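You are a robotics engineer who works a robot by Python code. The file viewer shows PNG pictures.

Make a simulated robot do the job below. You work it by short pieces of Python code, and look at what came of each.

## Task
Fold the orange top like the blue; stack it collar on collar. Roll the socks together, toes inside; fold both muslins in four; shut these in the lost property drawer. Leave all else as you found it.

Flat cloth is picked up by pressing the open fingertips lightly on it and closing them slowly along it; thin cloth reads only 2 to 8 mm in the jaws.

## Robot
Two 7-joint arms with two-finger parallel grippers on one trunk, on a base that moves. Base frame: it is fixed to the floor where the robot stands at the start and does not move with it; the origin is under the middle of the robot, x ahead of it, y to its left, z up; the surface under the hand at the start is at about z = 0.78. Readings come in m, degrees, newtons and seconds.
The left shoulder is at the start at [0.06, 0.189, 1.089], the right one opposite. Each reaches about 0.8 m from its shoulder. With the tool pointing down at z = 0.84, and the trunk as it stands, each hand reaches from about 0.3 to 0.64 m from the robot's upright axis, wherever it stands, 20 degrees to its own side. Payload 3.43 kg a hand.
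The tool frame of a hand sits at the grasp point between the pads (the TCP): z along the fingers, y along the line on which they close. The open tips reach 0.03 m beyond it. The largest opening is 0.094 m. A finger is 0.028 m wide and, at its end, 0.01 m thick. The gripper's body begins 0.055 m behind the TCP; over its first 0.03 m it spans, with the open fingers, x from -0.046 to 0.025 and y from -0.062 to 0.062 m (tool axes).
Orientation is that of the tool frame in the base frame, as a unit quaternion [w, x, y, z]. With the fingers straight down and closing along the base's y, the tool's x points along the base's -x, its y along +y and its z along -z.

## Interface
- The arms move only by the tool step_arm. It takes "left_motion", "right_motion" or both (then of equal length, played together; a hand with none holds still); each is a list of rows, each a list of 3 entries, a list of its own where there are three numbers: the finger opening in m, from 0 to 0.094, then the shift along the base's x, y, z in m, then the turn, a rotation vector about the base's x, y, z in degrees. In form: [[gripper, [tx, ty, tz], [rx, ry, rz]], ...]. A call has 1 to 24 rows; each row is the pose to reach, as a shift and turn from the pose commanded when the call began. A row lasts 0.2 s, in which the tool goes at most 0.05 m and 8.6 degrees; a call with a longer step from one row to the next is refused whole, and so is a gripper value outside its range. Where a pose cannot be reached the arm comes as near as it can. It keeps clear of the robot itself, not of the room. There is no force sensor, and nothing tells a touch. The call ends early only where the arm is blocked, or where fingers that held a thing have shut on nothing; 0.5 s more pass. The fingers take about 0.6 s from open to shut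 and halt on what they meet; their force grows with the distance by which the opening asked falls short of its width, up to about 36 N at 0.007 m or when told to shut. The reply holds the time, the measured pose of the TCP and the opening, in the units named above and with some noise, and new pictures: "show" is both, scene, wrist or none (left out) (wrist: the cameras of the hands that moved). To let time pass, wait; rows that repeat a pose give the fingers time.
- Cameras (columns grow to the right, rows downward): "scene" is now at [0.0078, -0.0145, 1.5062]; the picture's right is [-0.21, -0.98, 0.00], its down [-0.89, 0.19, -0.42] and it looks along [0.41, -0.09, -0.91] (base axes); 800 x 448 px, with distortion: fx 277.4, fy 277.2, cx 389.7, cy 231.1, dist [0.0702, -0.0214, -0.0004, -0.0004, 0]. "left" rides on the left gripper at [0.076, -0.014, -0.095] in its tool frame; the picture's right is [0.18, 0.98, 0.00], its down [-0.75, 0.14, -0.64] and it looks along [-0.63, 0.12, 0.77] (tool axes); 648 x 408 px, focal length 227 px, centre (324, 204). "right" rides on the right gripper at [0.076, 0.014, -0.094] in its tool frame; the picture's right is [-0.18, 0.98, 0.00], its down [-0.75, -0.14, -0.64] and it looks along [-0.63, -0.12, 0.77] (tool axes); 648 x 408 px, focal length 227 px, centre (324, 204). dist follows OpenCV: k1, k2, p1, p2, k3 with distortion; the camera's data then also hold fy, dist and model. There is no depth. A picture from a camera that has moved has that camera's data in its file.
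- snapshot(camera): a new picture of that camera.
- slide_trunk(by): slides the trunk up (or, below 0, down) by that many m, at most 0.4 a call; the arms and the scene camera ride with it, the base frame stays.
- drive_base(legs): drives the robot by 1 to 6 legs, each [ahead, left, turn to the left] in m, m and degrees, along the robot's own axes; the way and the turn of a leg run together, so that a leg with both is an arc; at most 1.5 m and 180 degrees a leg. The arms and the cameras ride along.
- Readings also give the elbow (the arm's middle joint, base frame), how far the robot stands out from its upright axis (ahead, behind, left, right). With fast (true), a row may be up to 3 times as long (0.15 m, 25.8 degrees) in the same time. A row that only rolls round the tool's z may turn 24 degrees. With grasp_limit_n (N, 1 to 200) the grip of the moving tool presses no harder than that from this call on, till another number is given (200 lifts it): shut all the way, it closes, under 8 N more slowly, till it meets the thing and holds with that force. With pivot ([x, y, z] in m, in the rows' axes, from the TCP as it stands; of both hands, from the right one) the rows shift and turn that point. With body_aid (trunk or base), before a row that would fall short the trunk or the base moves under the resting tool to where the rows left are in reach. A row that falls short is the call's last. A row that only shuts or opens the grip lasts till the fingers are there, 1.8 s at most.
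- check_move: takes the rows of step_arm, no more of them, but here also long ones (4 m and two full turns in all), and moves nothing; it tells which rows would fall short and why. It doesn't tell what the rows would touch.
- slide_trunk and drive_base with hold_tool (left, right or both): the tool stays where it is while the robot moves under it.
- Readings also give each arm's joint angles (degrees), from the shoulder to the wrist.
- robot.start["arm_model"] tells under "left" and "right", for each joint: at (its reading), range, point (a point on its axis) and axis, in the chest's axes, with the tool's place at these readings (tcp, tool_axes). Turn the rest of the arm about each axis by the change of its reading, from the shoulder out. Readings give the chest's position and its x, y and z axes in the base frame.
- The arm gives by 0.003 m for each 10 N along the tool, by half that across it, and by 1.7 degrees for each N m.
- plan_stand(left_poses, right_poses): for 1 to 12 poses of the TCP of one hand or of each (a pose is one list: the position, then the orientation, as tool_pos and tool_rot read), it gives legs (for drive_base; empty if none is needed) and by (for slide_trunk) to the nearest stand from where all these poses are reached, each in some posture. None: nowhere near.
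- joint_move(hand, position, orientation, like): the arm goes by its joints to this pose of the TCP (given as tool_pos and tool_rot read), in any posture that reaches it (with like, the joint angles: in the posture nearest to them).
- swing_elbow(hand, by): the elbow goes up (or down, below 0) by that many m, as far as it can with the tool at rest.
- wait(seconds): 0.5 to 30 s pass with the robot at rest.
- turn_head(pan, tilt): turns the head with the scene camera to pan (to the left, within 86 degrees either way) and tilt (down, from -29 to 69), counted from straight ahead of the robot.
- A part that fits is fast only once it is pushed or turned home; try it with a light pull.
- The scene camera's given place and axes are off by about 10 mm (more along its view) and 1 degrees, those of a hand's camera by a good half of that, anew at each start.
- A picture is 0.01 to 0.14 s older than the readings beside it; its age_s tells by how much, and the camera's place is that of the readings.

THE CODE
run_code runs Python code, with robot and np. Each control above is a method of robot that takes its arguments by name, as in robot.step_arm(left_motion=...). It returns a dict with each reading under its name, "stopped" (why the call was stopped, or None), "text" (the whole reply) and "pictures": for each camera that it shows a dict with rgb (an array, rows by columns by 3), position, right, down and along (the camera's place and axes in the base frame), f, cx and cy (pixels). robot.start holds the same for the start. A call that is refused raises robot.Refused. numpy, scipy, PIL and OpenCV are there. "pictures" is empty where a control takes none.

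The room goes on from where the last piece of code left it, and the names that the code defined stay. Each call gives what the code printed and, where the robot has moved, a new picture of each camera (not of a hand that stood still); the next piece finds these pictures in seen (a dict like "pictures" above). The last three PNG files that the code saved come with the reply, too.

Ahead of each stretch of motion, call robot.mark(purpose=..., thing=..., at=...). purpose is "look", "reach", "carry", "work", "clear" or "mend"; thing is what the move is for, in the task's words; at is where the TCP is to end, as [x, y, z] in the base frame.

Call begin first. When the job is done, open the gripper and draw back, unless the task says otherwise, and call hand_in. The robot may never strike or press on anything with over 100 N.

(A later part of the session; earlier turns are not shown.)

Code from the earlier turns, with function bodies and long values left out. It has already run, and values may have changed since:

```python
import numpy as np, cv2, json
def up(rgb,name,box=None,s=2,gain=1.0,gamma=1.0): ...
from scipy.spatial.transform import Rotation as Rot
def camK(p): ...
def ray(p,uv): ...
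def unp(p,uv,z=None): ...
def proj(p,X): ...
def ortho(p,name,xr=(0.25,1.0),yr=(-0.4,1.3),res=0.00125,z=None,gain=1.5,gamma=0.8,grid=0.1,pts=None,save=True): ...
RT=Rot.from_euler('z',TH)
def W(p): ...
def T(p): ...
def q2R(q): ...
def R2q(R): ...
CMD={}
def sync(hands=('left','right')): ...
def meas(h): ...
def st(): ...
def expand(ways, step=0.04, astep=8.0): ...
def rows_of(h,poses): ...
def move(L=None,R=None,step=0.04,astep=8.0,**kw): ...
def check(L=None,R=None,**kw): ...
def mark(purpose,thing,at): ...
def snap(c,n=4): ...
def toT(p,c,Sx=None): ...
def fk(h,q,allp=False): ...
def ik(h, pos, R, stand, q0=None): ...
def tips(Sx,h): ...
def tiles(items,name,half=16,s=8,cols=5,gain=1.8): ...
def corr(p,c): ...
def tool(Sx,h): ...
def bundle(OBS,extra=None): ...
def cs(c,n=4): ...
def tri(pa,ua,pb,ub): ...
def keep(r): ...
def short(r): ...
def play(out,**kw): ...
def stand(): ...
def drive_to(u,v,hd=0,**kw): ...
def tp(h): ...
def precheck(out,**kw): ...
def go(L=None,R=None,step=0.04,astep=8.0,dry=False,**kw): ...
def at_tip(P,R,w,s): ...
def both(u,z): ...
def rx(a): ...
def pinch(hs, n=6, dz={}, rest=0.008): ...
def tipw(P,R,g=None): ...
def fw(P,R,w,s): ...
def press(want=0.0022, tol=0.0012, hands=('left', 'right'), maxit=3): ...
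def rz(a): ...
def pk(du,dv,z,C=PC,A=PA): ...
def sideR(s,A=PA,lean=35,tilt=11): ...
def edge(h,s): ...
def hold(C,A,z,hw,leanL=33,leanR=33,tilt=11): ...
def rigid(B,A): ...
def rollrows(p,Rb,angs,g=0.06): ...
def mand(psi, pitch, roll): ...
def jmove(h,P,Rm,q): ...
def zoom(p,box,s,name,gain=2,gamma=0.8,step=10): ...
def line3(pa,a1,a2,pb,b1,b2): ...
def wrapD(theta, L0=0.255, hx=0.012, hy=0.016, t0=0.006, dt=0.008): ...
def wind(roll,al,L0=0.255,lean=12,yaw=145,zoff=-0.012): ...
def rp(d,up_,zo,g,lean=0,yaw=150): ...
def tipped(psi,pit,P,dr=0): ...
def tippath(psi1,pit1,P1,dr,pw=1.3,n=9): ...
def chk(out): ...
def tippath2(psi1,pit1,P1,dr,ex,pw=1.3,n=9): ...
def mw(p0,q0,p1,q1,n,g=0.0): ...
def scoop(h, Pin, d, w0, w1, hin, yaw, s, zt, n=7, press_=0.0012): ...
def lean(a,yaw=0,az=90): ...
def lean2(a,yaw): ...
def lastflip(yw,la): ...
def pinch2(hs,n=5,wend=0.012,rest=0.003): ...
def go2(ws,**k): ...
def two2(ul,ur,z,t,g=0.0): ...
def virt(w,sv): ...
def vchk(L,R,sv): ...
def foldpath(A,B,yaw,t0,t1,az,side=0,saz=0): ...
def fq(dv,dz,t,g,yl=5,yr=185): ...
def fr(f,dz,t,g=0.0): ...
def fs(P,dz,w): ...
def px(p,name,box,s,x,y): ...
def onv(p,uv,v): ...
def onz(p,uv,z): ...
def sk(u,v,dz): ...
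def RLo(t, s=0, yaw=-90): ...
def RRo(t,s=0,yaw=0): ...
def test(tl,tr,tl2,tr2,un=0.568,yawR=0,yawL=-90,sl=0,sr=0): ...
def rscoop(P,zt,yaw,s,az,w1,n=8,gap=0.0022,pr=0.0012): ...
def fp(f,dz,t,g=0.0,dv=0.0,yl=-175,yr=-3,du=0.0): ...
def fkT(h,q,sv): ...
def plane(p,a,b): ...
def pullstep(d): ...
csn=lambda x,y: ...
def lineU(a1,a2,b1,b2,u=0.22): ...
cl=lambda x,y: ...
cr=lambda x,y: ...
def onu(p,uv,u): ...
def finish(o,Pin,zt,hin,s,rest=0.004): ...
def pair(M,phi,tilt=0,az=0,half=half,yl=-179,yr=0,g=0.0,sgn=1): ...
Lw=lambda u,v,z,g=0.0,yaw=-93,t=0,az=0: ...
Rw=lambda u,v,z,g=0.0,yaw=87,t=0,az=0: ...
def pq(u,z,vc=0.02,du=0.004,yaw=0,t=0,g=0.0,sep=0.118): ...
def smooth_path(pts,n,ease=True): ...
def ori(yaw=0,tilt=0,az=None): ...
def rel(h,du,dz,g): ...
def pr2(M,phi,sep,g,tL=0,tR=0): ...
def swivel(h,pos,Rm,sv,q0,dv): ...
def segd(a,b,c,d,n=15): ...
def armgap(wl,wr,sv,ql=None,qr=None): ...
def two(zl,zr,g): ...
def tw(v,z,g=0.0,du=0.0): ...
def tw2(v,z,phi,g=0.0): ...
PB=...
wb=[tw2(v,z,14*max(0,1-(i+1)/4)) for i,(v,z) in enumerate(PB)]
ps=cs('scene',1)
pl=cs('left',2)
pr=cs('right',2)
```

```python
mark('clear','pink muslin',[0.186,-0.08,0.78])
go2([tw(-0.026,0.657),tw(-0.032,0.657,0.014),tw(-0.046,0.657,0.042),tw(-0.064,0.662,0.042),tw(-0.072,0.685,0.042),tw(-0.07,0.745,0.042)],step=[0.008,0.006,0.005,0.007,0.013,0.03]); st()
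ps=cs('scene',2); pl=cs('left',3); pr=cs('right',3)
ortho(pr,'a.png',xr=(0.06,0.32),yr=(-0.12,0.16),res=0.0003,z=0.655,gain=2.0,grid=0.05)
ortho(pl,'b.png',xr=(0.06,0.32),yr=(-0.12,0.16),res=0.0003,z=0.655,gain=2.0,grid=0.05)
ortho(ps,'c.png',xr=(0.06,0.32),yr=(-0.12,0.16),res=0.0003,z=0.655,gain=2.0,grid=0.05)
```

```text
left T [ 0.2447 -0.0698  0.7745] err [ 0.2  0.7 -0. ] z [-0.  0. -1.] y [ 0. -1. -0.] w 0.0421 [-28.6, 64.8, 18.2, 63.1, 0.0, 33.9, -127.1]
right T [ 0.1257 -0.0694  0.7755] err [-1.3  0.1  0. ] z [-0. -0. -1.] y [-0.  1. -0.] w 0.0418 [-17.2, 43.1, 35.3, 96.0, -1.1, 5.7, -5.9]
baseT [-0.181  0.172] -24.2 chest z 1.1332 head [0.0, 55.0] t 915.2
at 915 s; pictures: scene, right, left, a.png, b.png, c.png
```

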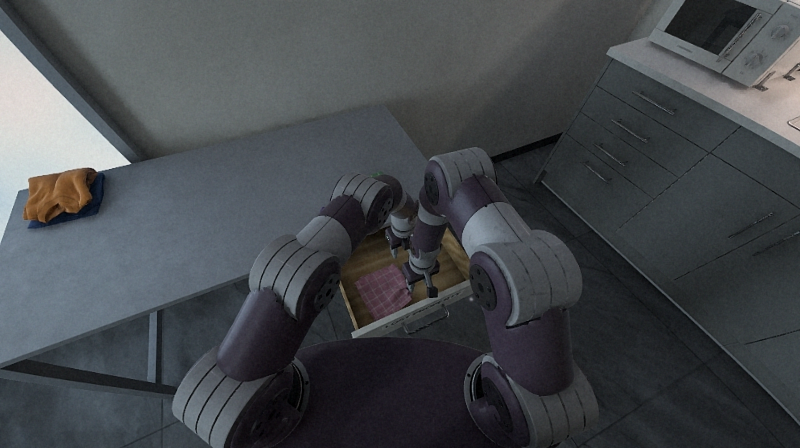

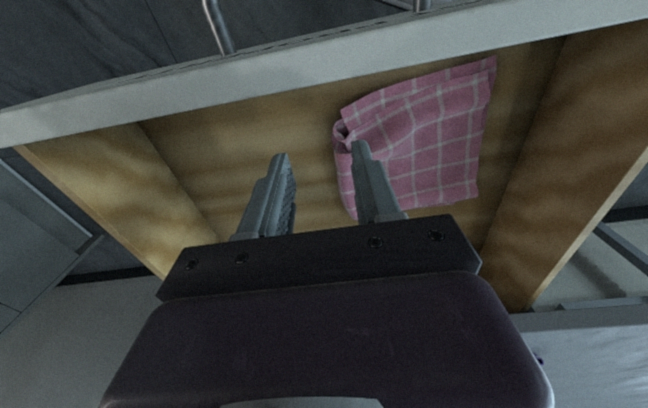

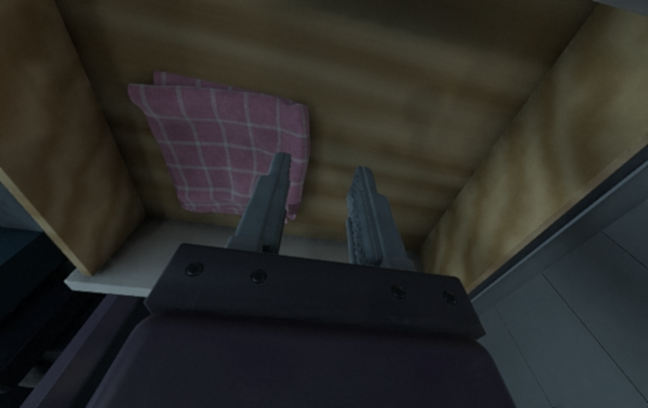

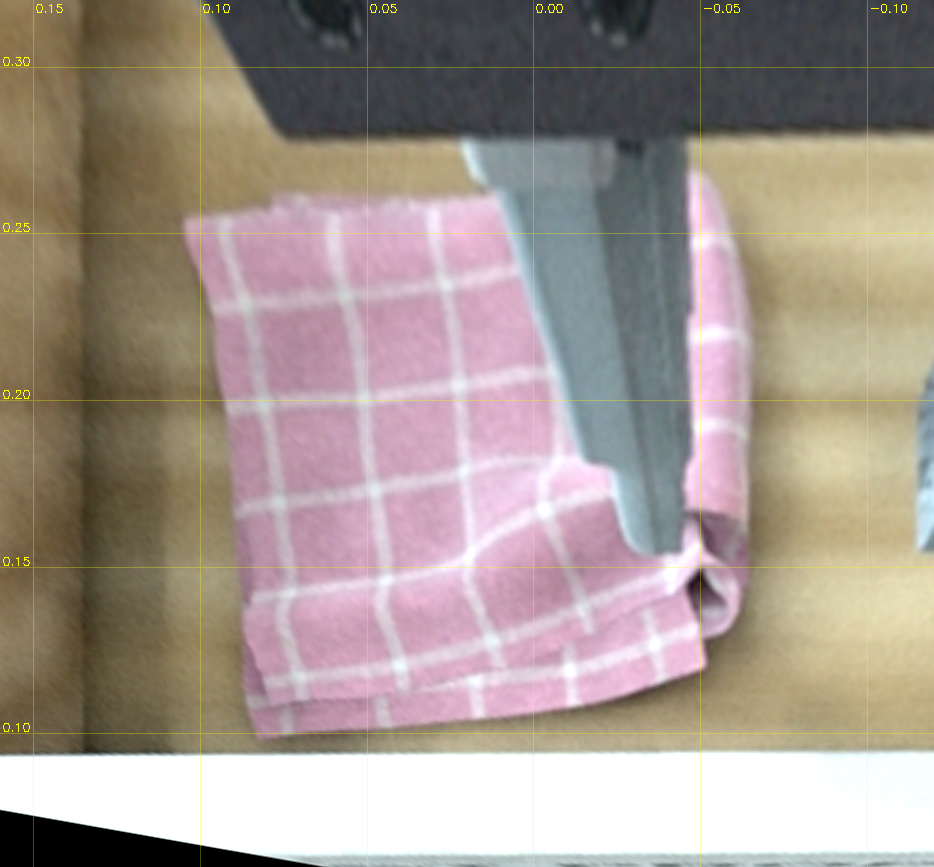

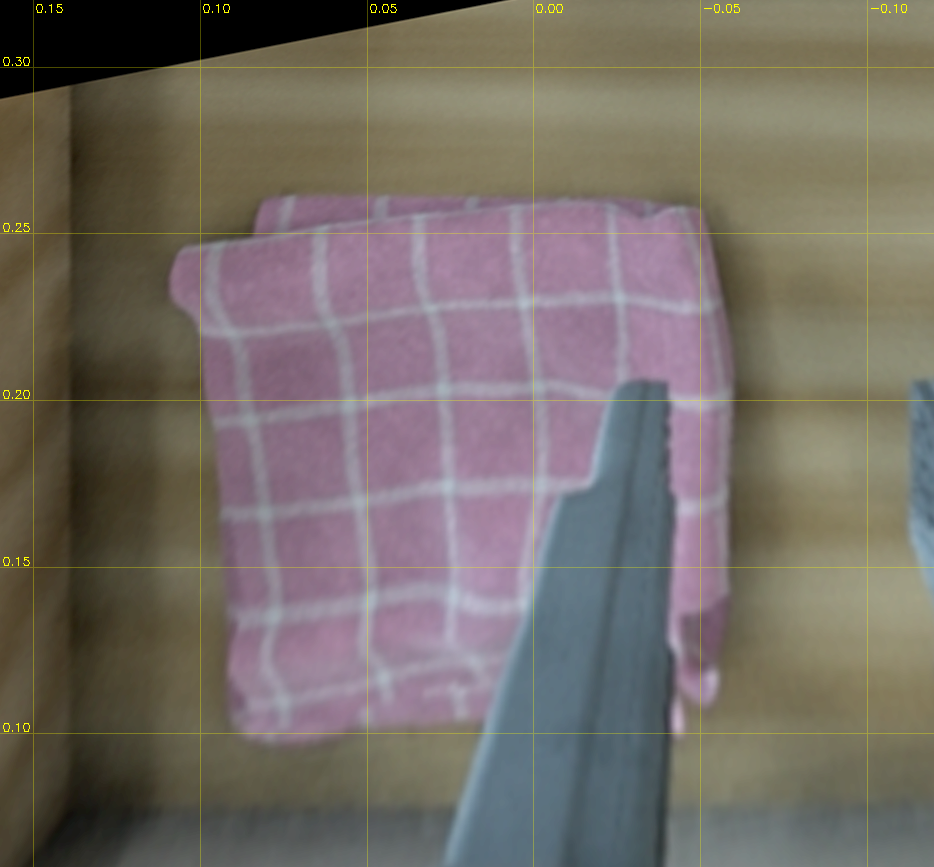

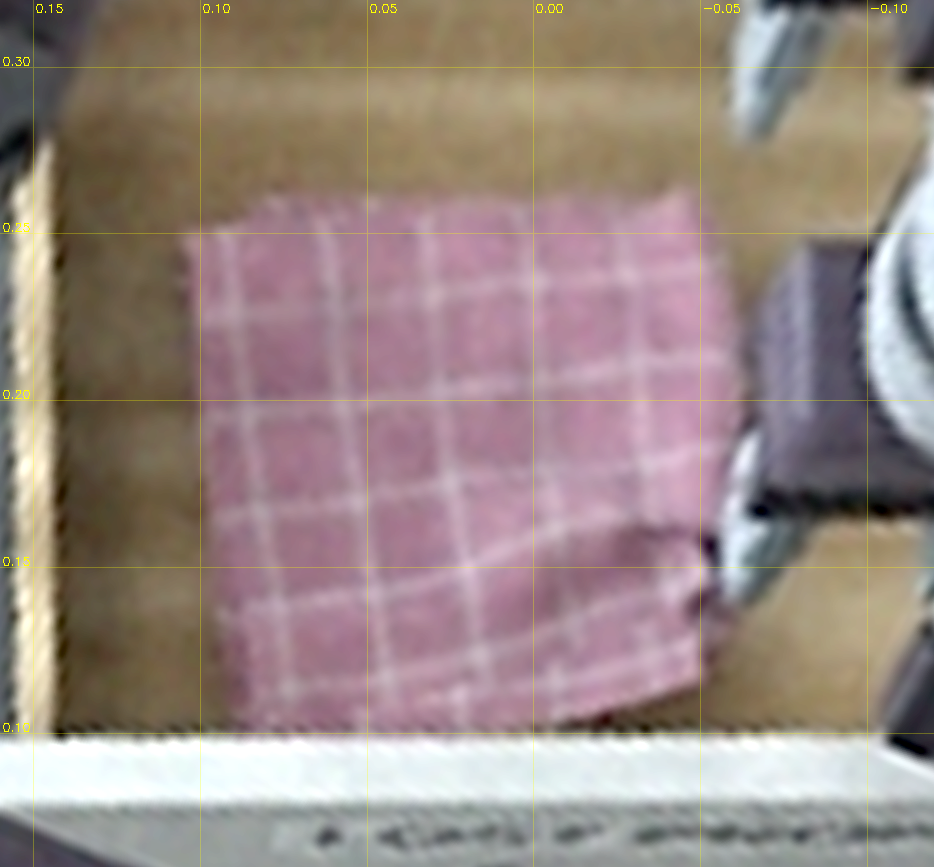

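```python
def camat(p,h,P,Rm):
    Pn=T(p['S'][h+'_tool_pos']); Rn=RT.inv()*q2R(p['S'][h+'_tool_rot']); D=Rm*Rn.inv()
    q=dict(p); q['position']=np.array(P)+D.apply(p['position']-Pn)
    for k in('right','down','along'): q[k]=D.apply(p[k])
    return q
r1=camat(pr,'right',[0.1249,-0.1801,1.0705],ori(90)); r0=camat(pr,'right',[0.1503,-0.0591,1.0305],ori(90))
r2=camat(pr,'right',[0.02,-0.0387,1.0508],ori(90))
l0=camat(pl,'left',[0.1493,0.0586,1.0305],ori(-90)); l1=camat(pl,'left',[0.1245,0.0706,1.0696],ori(-90))
print('FL bottom',tri(r1,(452,112),r0,(471,81)), tri(r1,(452,112),r2,(431,81)))
print('FR bottom',tri(r1,(468,32),l0,(171.5,80)),tri(l1,(187,82),l0,(171.5,80)))
# edges: vertical lines
n,c=plane(r1,(456,110),(546,162)); print('FL plane',n,c,[ (v,z,round((c-n[1]*v-n[2]*z)/n[0],3)) for v in(0.06,0.08,0.1) for z in(0.4,0.75)])
n,c=plane(r1,(472,30),(640,40)); print('FR plane',n,c,[ (v,z,round((c-n[1]*v-n[2]*z)/n[0],3)) for v in(-0.07,-0.09,-0.11) for z in(0.4,0.75)])
# body: LED and label
print('LED',tri(r1,(514,271),r0,(609,229)),tri(r1,(514,271),r2,(465,217)))
print('328',tri(l0,(46,253),l1,(102,240)))
print('body lower edge',tri(r1,(497,258),r0,(559,265)))
print('base front',onz(r1,(367,85),0.25),onz(r1,(367,85),0.3))
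```

```text
FL bottom (array([-0.35475218,  0.13660159,  0.21424182]), np.float64(0.0036483562474197468)) (array([-0.35573582,  0.1395027 ,  0.20611649]), np.float64(0.0024290924772901357))
FR bottom (array([-0.34168371, -0.13551693,  0.26744206]), np.float64(0.015212447906716983)) (array([-0.29024808, -0.10001148,  0.37389368]), np.float64(0.0026574221857216724))
FL plane [0.57206956 0.81894458 0.04545543] -0.09401174118637028 [(0.06, 0.4, np.float64(-0.282)), (0.06, 0.75, np.float64(-0.31)), (0.08, 0.4, np.float64(-0.311)), (0.08, 0.75, np.float64(-0.338)), (0.1, 0.4, np.float64(-0.339)), (0.1, 0.75, np.float64(-0.367))]
FR plane [0.22088419 0.97519611 0.014238  ] -0.20907760241329598 [(-0.07, 0.4, np.float64(-0.663)), (-0.07, 0.75, np.float64(-0.686)), (-0.09, 0.4, np.float64(-0.575)), (-0.09, 0.75, np.float64(-0.598)), (-0.11, 0.4, np.float64(-0.487)), (-0.11, 0.75, np.float64(-0.509))]
LED (array([-0.11053458,  0.07108917,  0.98320431]), np.float64(0.0038668590187350546)) (array([-0.10720699,  0.06431826,  0.98887398]), np.float64(0.0017857669465933253))
328 (array([-0.13474916, -0.12497054,  0.97314553]), np.float64(0.004587571008981795))
body lower edge (array([-0.14930871,  0.17225576,  0.92491145]), np.float64(0.052437797669827375))
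base front [-0.00978102 -0.03527313  0.25      ] [-0.00337274 -0.04719463  0.3       ]
at 915 s; pictures: none, as the robot has not moved
```

```python
def drive_to(u,v,hd=0,**kw):
    s=stand(); th=hd-s[2]; d=Rot.from_euler('z',-s[2]-th/2,degrees=True).apply([u-s[0],v-s[1],0])
    if abs(th)>0.5: d=d*np.radians(th/2)/np.sin(np.radians(th/2))
    r=keep(robot.drive_base(legs=[[float(d[0]),float(d[1]),float(th)]],**kw)); sync(); return r
SG=(-0.03,-0.085,0)
tgt=pq(0.47,0.875,-0.072,0.0,g=0.07,sep=0.13)
wl,wr=virt(tgt[0],SG),virt(tgt[1],SG)
print(wl[0],wr[0])
mid=pr2([0.205,-0.06,0.81],25,0.135,0.055)
print(go2([tw(-0.07,0.775,0.045),mid,(tuple(wl),tuple(wr))],dry=True,astep=8.4))
print(vchk([pq(0.54,0.776,-0.072,0.0,g=0.07)[0]],[pq(0.54,0.776,-0.072,0.0,g=0.07)[1]],SG))
```

```text
[0.30706908 0.0377327  0.9045    ] [ 0.25377909 -0.08084291  0.9055    ]
ok
True
(True, 'every row is in reach')
at 915 s; pictures: scene
```

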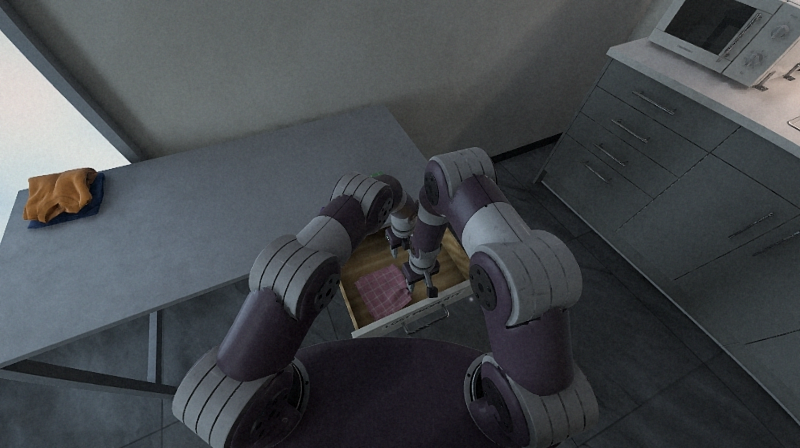

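```python
mark('reach','green muslin',[0.54,-0.072,0.83])
SG=(-0.03,-0.10,0)
wl,wr=virt(tgt[0],SG),virt(tgt[1],SG)
go2([mid,(tuple(wl),tuple(wr))],astep=8.4)
drive_to(*SG); st()
ps=cs('scene',3); pl=cs('left',3); pr=cs('right',3)
ortho(pr,'a.png',xr=(0.38,0.64),yr=(-0.21,0.06),res=0.0003,z=0.782,gain=1.5,grid=0.05)
ortho(pl,'b.png',xr=(0.38,0.64),yr=(-0.21,0.06),res=0.0003,z=0.782,gain=1.8,grid=0.05)
ortho(ps,'c.png',xr=(0.38,0.64),yr=(-0.21,0.06),res=0.0003,z=0.782,gain=1.8,grid=0.05)
```

```text
left T [4.735e-01 8.000e-04 9.039e-01] err [0. 0. 0.] z [-0. -0. -1.] y [ 1.    0.01 -0.  ] w 0.0702 [-12.0, 39.5, 20.9, 82.3, 0.0, 37.4, -78.0]
right T [ 0.4751 -0.1297  0.9049] err [0. 0. 0.] z [-0.  0. -1.] y [-1.   -0.01  0.  ] w 0.0699 [-19.3, 43.1, 17.3, 79.9, 0.0, 39.5, -70.6]
baseT [-0.026 -0.103] 0.7 chest z 1.1331 head [0.0, 55.0] t 920.1
at 920 s; pictures: scene, right, left, a.png, b.png, c.png
```

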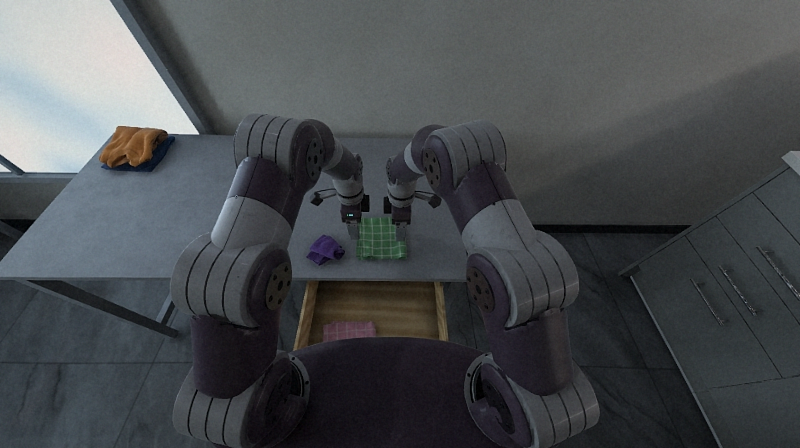

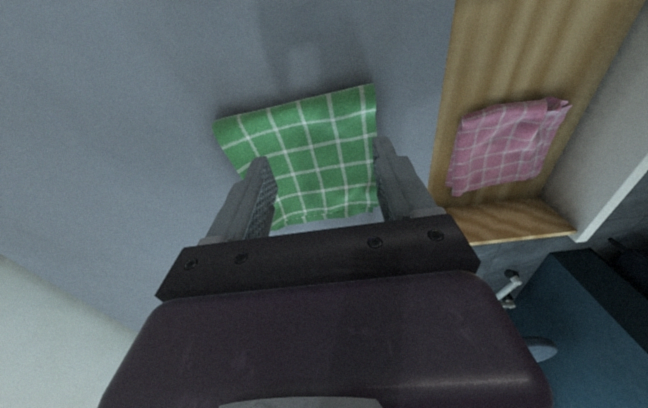

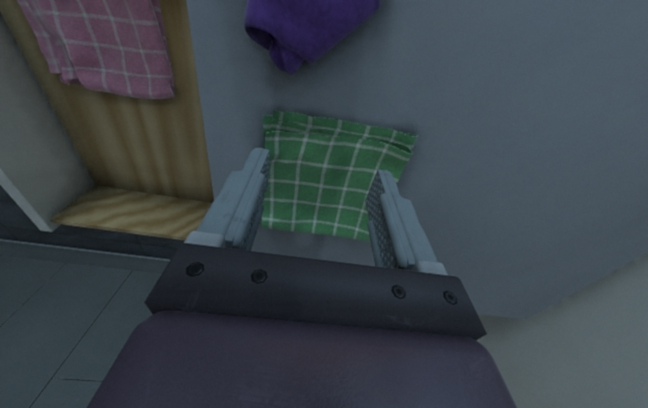

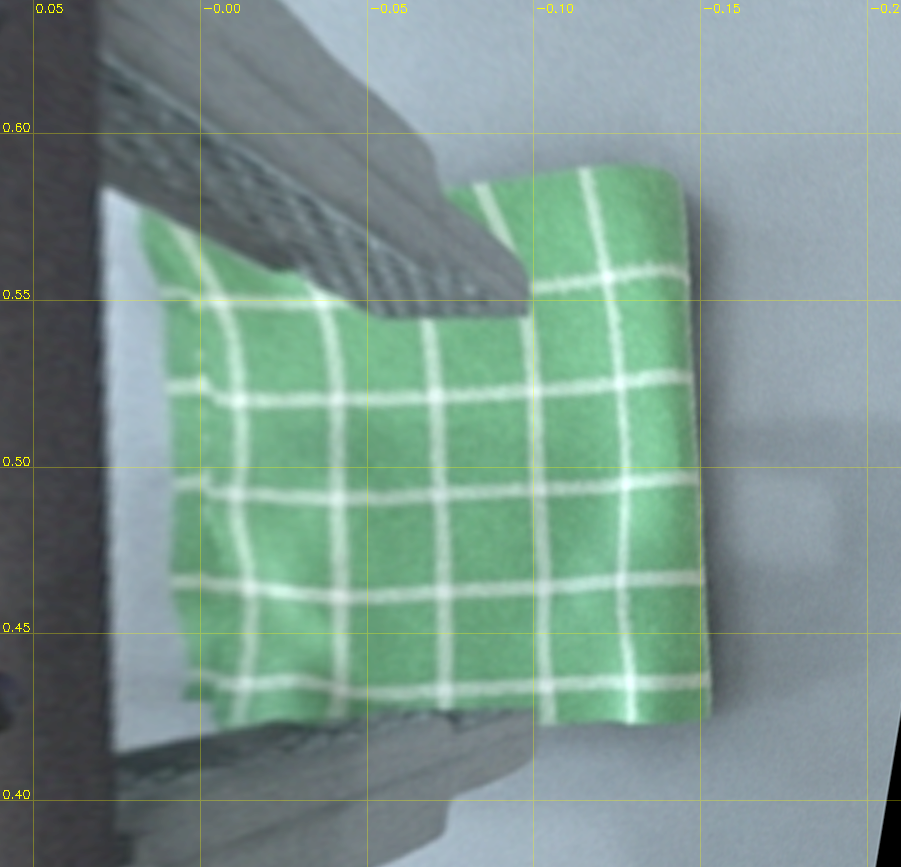

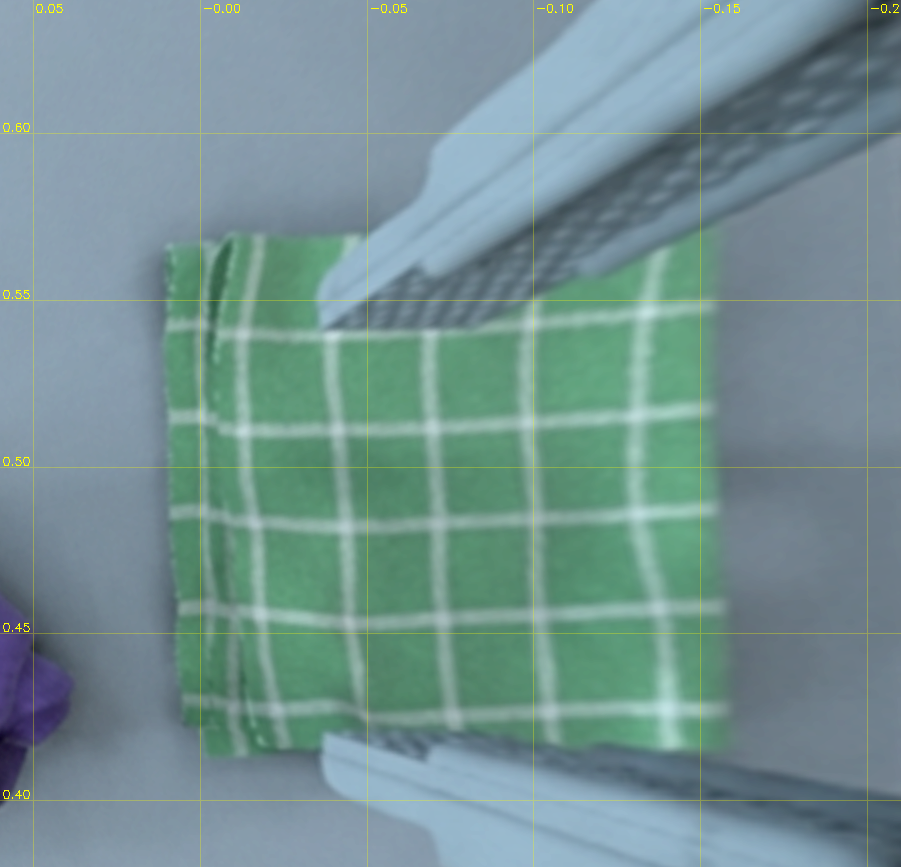

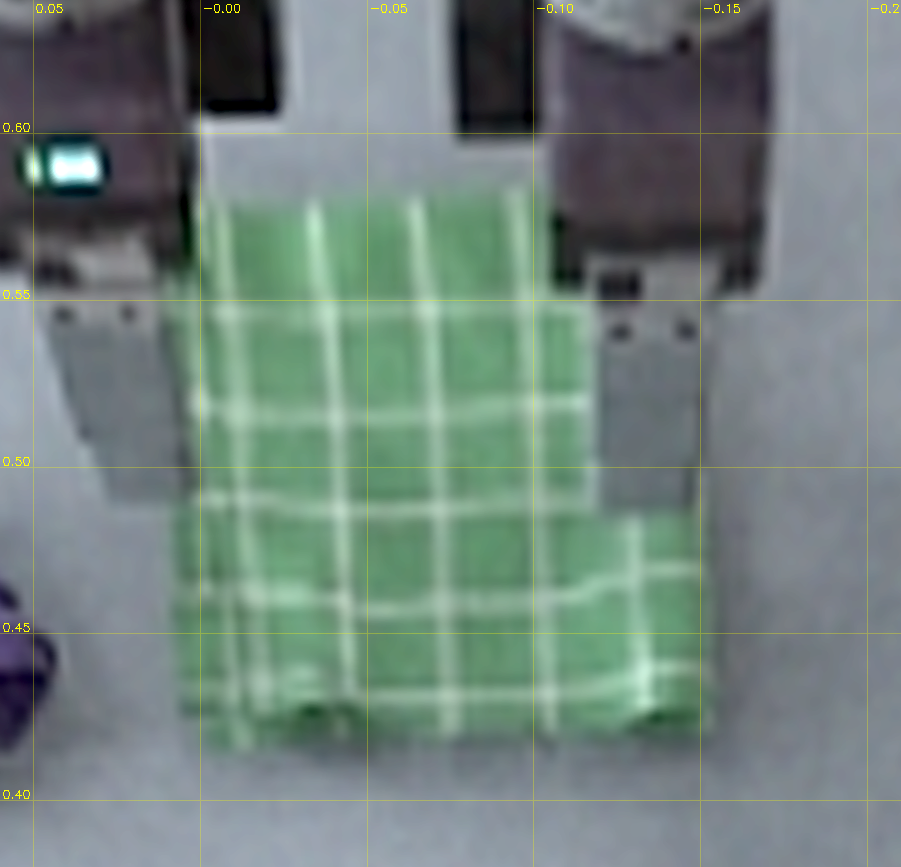

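```python
def gw(zl,zr,g,u=0.525,v=-0.0745,du=-0.012,yaw=2): return (tipw([u+du/2,v+0.0588,zl],ori(-90+yaw),g),tipw([u-du/2,v-0.0588,zr],ori(90+yaw),g))
go2([gw(0.82,0.824,0.068,u=0.52),gw(0.79,0.794,0.068),gw(0.7775,0.7805,0.068)],step=[0.03,0.016,0.007])
press(0.003); st()
pl=cs('left',1); pr=cs('right',1)
up(pl['rgb'],'b.png',(120,40,520,280),3,gain=1.8)
up(pr['rgb'],'c.png',(120,40,520,280),3,gain=1.5)
```

```text
press {'left': (np.float64(0.8101), np.float64(2.6)), 'right': (np.float64(0.8153), np.float64(4.8))}
left T [ 0.5184 -0.0154  0.8101] err [-0.6  0.3  2.6] z [ 0.  0. -1.] y [1.   0.03 0.  ] w 0.067 [-12.9, 61.3, 17.4, 63.1, -0.3, 37.9, -75.8]
right T [ 0.5305 -0.1327  0.8153] err [-0.5  0.6  4.8] z [ 0.01 -0.   -1.  ] y [-1.   -0.03 -0.01] w 0.0667 [-16.9, 65.6, 12.7, 59.1, -0.4, 42.0, -73.8]
baseT [-0.026 -0.103] 0.7 chest z 1.1337 head [0.0, 55.0] t 921.9
at 922 s; pictures: scene, right, left, b.png, c.png
```

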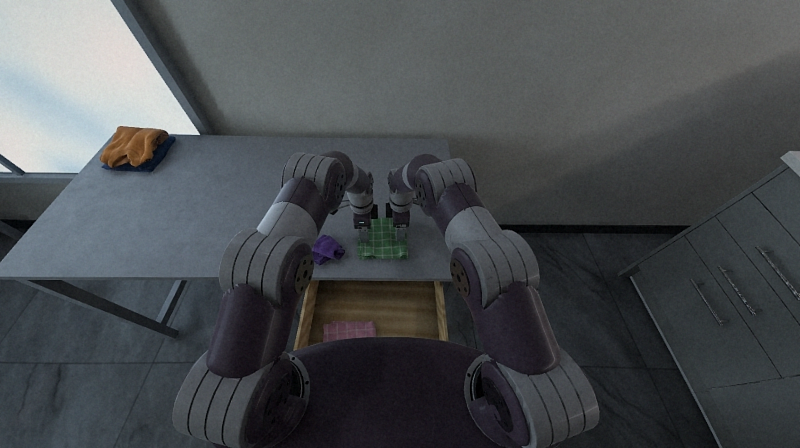

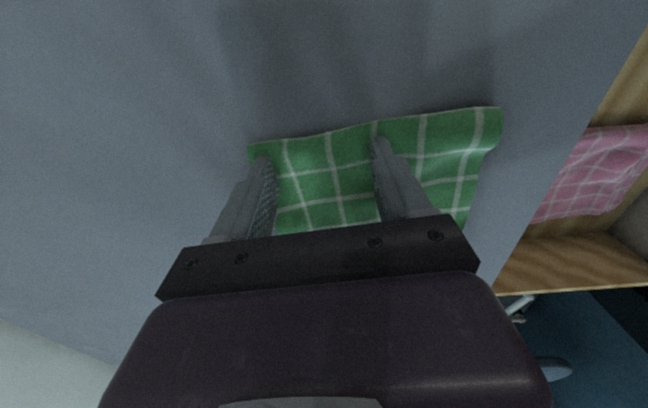

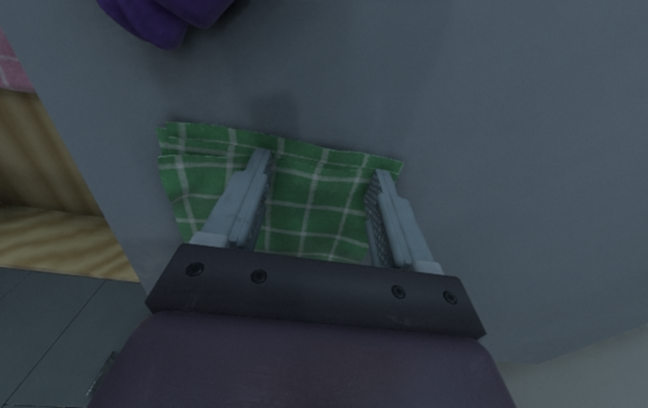

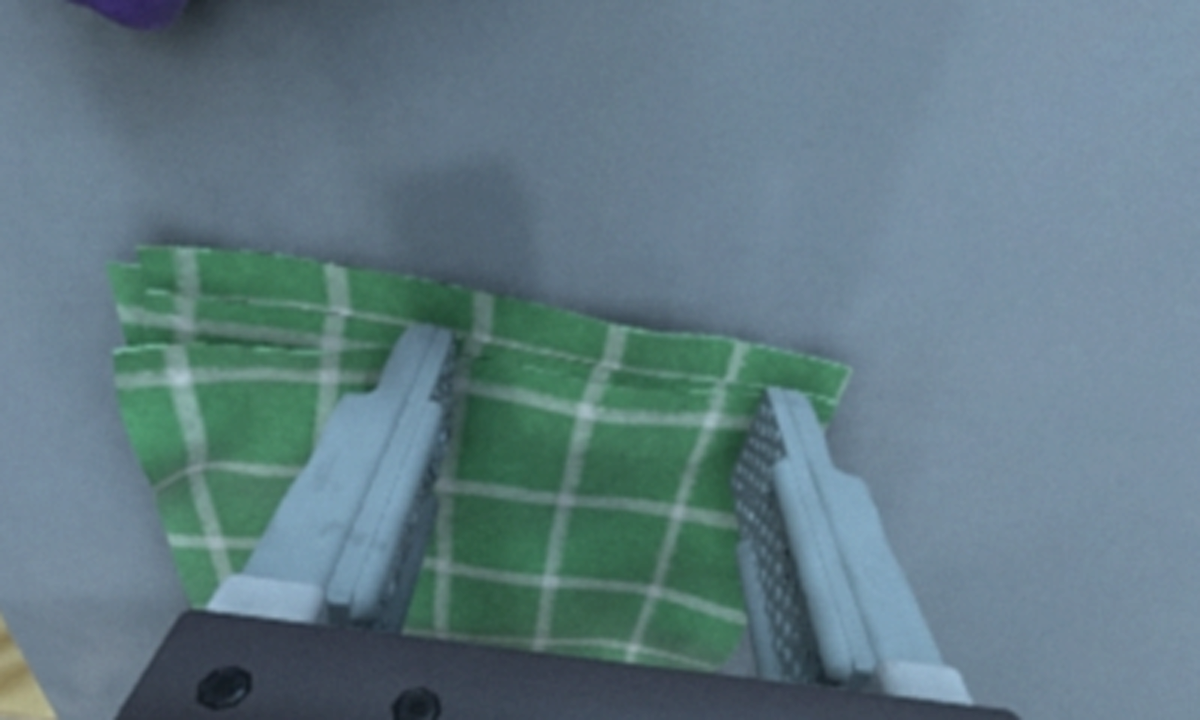

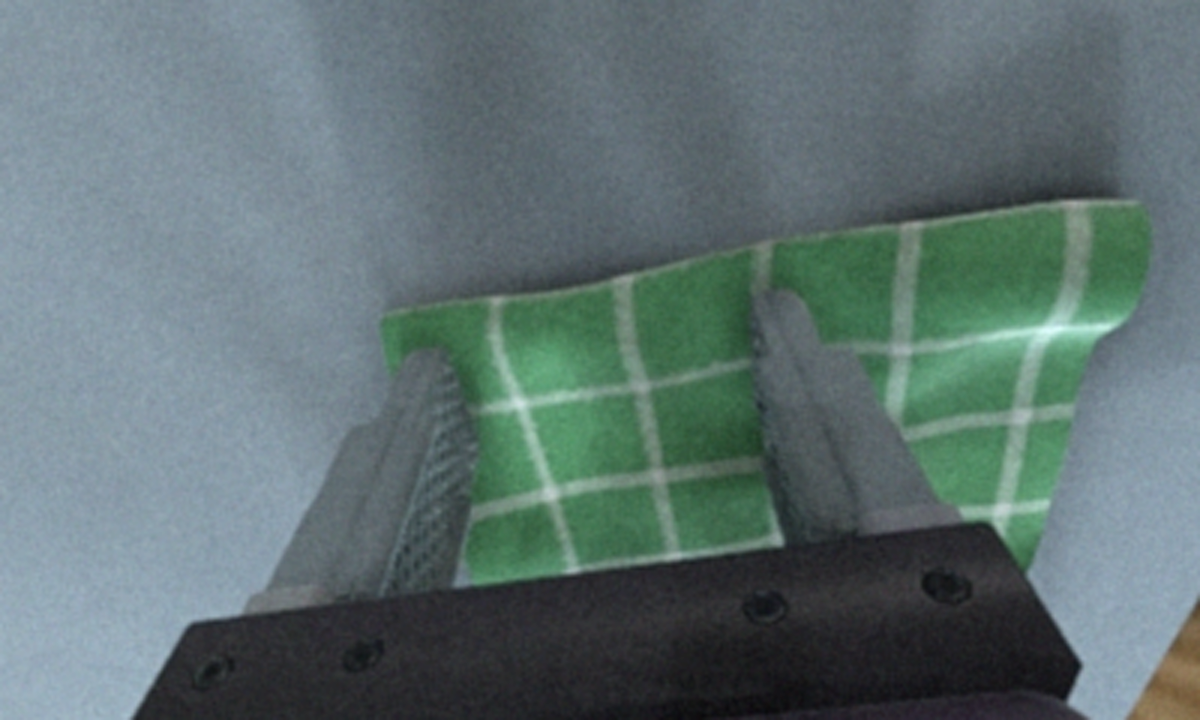

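```python
out={}
for h,dz in(('left',0.0),('right',0.0013)):
    p_,R_,g_=CMD[h]
    out[h]=[[p_+[0,0,dz],R_,gj] for gj in np.linspace(g_,0.014,9)[1:]]+[[p_+[0,0,dz],R_,0.0]]
play(out); st()
pl=cs('left',1); pr=cs('right',1)
up(pl['rgb'],'b.png',(150,80,480,260),3,gain=1.8)
up(pr['rgb'],'c.png',(180,80,510,260),3,gain=1.5)
```

```text
left T [ 0.5187 -0.0153  0.8102] err [-0.3  0.4  2.7] z [ 0. -0. -1.] y [1.   0.03 0.  ] w 0.0054 [-12.8, 61.3, 17.4, 63.1, 0.1, 37.9, -76.2]
right T [ 0.5307 -0.132   0.8183] err [-0.3  1.3  6.5] z [ 0.01  0.   -1.  ] y [-1.   -0.03 -0.01] w 0.0073 [-16.8, 65.3, 12.7, 59.2, 0.0, 42.2, -74.1]
baseT [-0.026 -0.103] 0.7 chest z 1.1334 head [0.0, 55.0] t 930.5
at 931 s; pictures: scene, right, left, b.png, c.png
```

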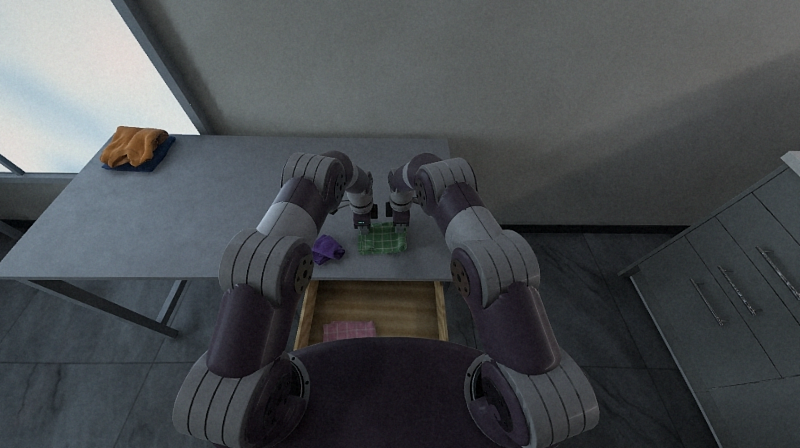

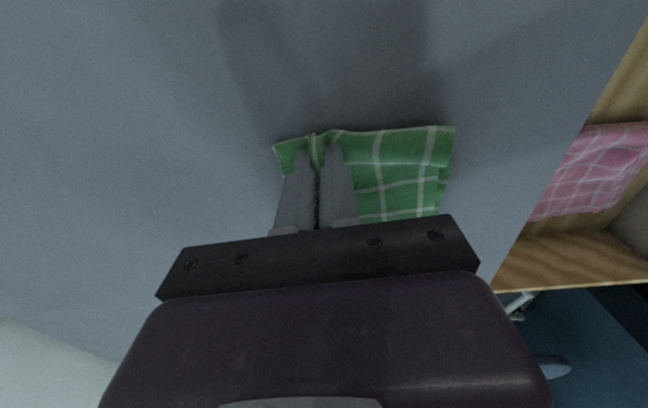

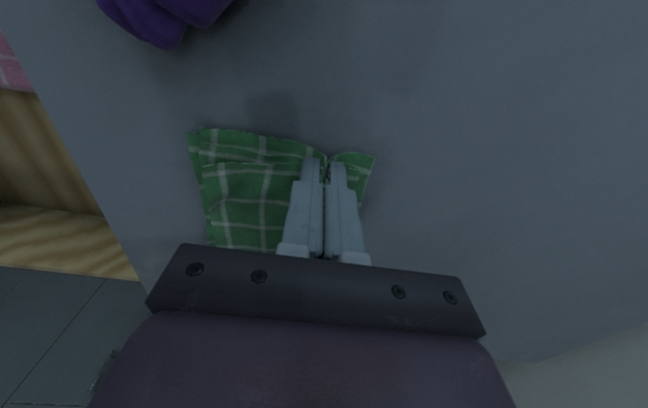

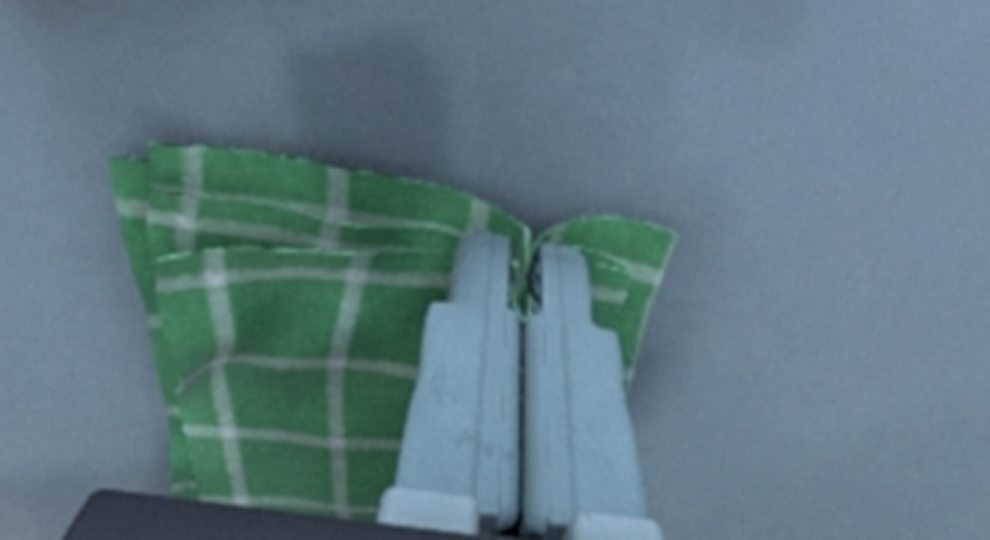

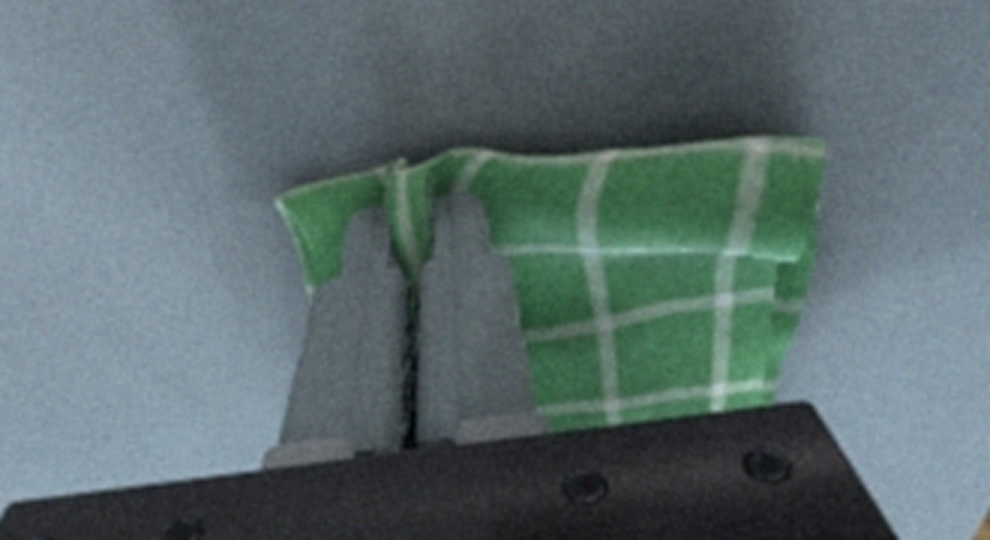

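```python
mark('carry','green muslin',[0.50,-0.0745,0.86])
go2([gw(0.79,0.794,0.0),gw(0.83,0.833,0.0,u=0.515)],step=[0.008,0.015]); st()
ps=cs('scene',2); pl=cs('left',1); pr=cs('right',1)
up(pl['rgb'],'b.png',(180,60,450,260),4,gain=1.8)
up(pr['rgb'],'c.png',(210,60,480,260),4,gain=1.5)
up(ps['rgb'],'a.png',(340,195,430,275),10,gain=1.9,gamma=0.9)
```

```text
left T [ 0.508  -0.0159  0.8607] err [-1.  -0.2  0.7] z [ 0. -0. -1.] y [1.   0.03 0.  ] w 0.0051 [-13.2, 51.7, 18.4, 70.2, 0.0, 39.3, -75.7]
right T [ 0.5199 -0.133   0.8639] err [-1.1  0.3  0.9] z [ 0.01  0.   -1.  ] y [-1.   -0.03 -0.01] w 0.0038 [-17.1, 56.2, 14.1, 66.2, 0.1, 43.0, -74.0]
baseT [-0.026 -0.103] 0.7 chest z 1.1332 head [0.0, 55.0] t 932.0
at 932 s; pictures: scene, right, left, b.png, c.png, a.png
```

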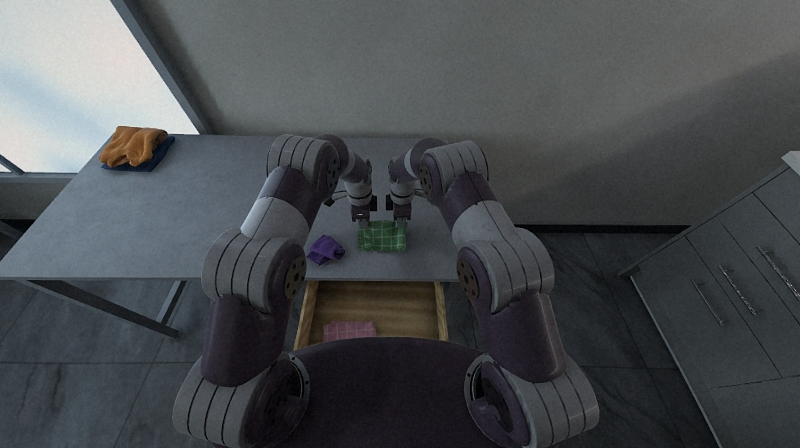

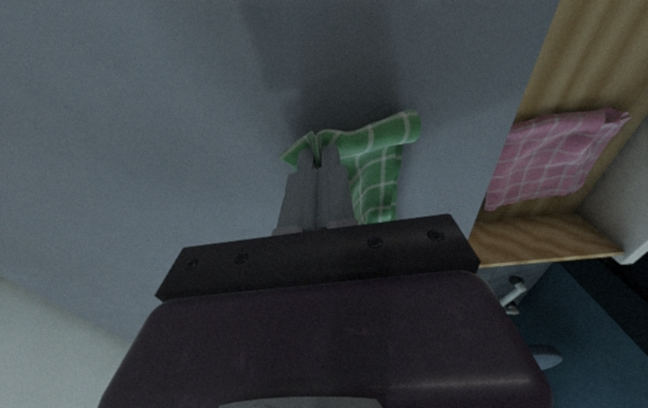

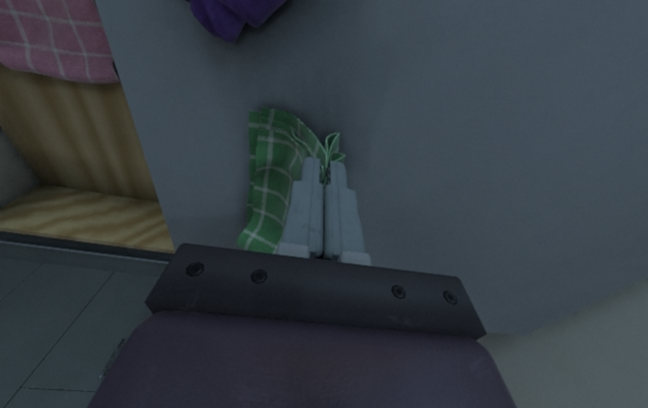

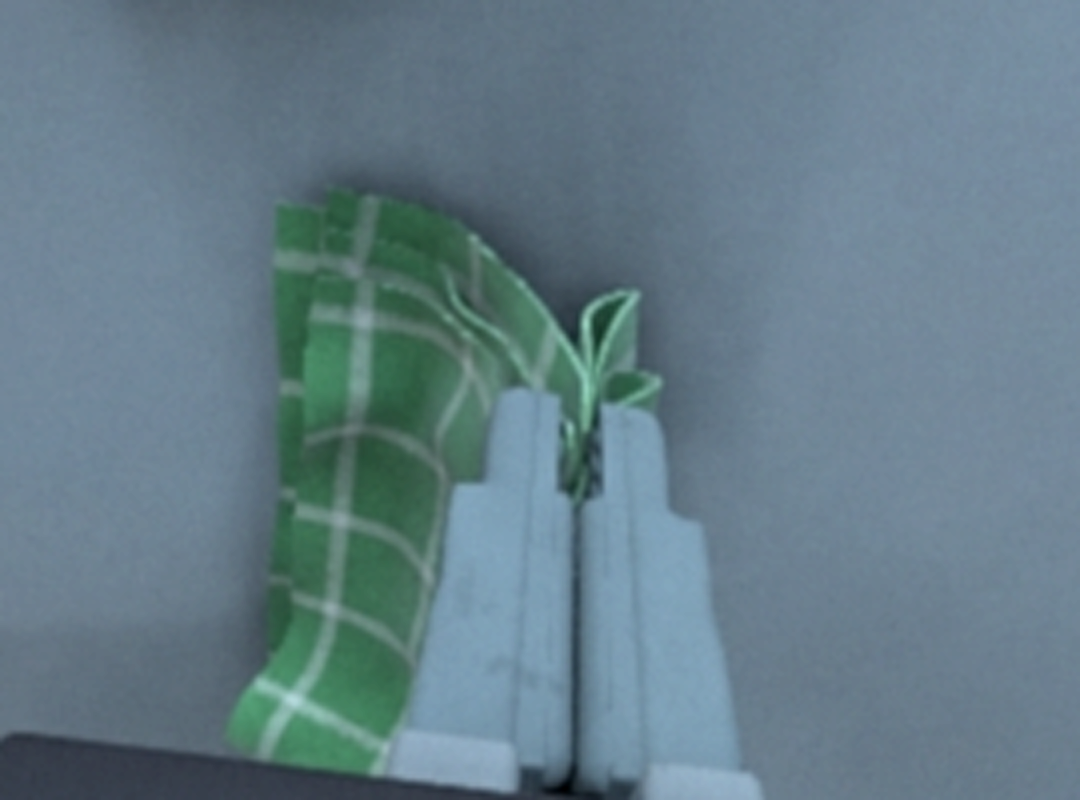

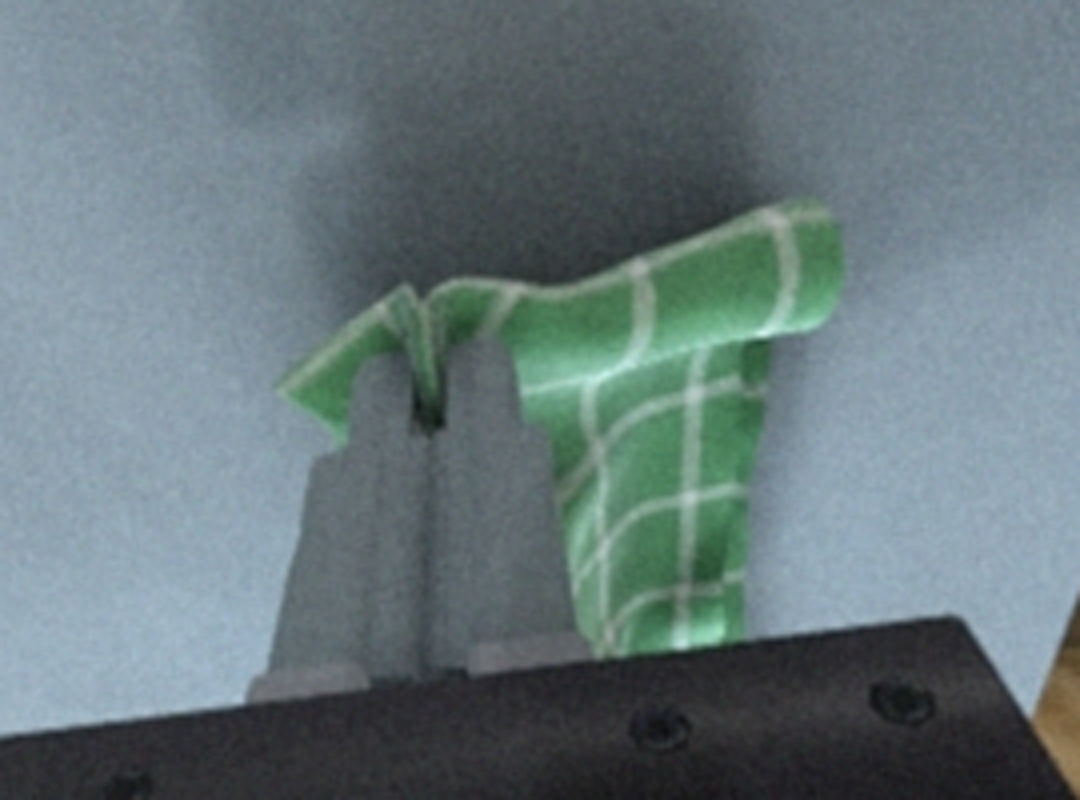

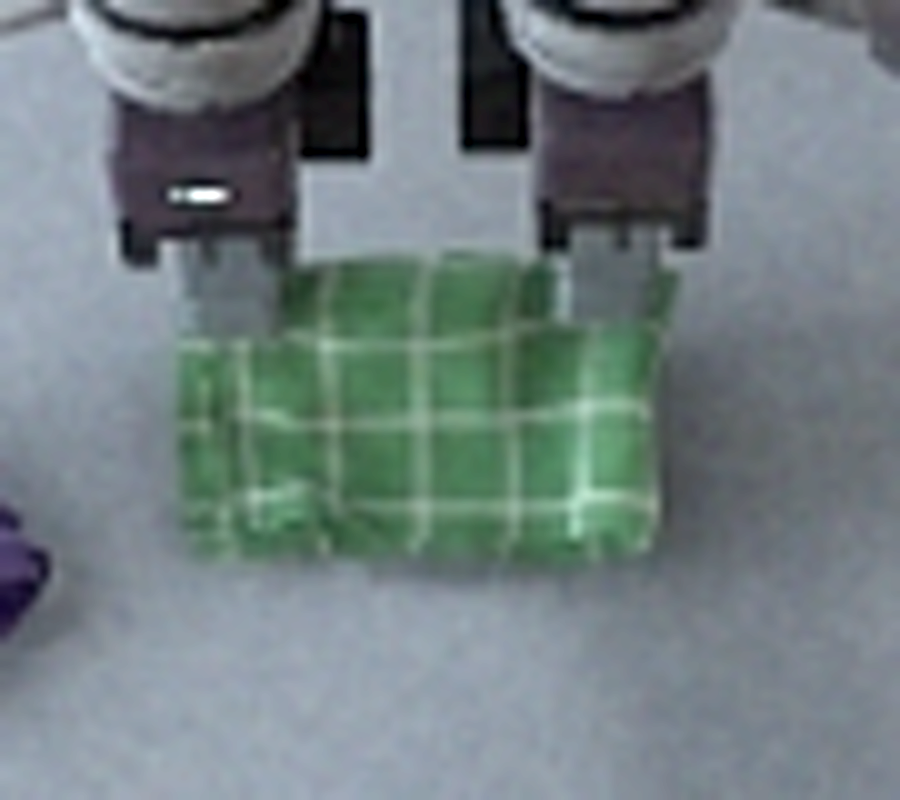

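```python
def gq(u,z,v=-0.148,g=0.0,k=1.0):
    return gw(z-0.001,z+0.001,g,u=u,v=v,du=-0.012*(1-k)-0.008*k,yaw=2*(1-k))
SD=(-0.262,-0.125,0)
PG=smooth_path([(0.022,0.87),(0.02,0.81),(0.05,0.792),(0.078,0.782),(0.103,0.765),(0.123,0.74),(0.138,0.715),(0.158,0.693),(0.20,0.676),(0.25,0.672),(0.28,0.672)],22)
wg=[gq(u,z) for u,z in PG]
print(vchk([w[0] for w in wg]+[gq(0.28,0.65)[0]],[w[1] for w in wg]+[gq(0.28,0.65)[1]],SD))
st0=gq(0.022,0.87); wl,wr=virt(st0[0],SD),virt(st0[1],SD); print(wl[0],wr[0])
print(go2([gw(0.875,0.878,0.0,u=0.485),(tuple(wl),tuple(wr))],dry=True))
```

```text
(True, 'every row is in reach')
[ 0.25339257 -0.06377085  0.899     ] [ 0.26282869 -0.18126433  0.901     ]
ok
True
at 932 s; pictures: scene
```

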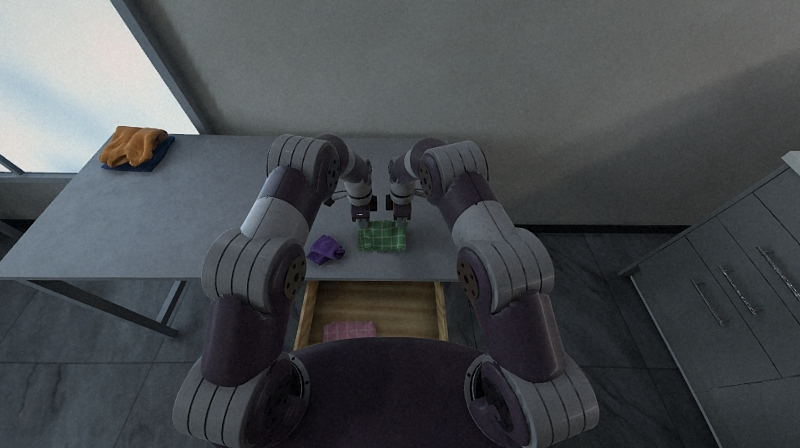

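```python
mark('carry','green muslin',[0.28,-0.148,0.70])
go2([gw(0.865,0.868,0.0,u=0.515),gw(0.885,0.888,0.0,u=0.49),(tuple(wl),tuple(wr))],step=[0.018,0.02,0.03])
drive_to(*SD); st()
ps=cs('scene',1); pl=cs('left',1); pr=cs('right',1)
up(pl['rgb'],'b.png',(200,40,450,240),4,gain=1.8)
up(pr['rgb'],'c.png',(200,40,450,240),4,gain=1.5)
up(ps['rgb'],'a.png',(290,220,450,350),7,gain=1.9,gamma=0.9)
```

```text
left T [ 0.0163 -0.0889  0.8995] err [0. 0. 0.] z [ 0.   -0.01 -1.  ] y [1. 0. 0.] w 0.0051 [-35.2, 12.4, 37.8, 118.2, 0.8, 11.3, -55.7]
right T [ 0.0248 -0.2059  0.9012] err [0. 0. 0.] z [ 0.  0. -1.] y [-1.   -0.01 -0.  ] w 0.0038 [-25.1, 11.1, 37.2, 122.8, 0.0, 8.6, -64.9]
baseT [-0.263 -0.124] 0.5 chest z 1.1333 head [0.0, 55.0] t 936.9
at 937 s; pictures: scene, right, left, b.png, c.png, a.png
```

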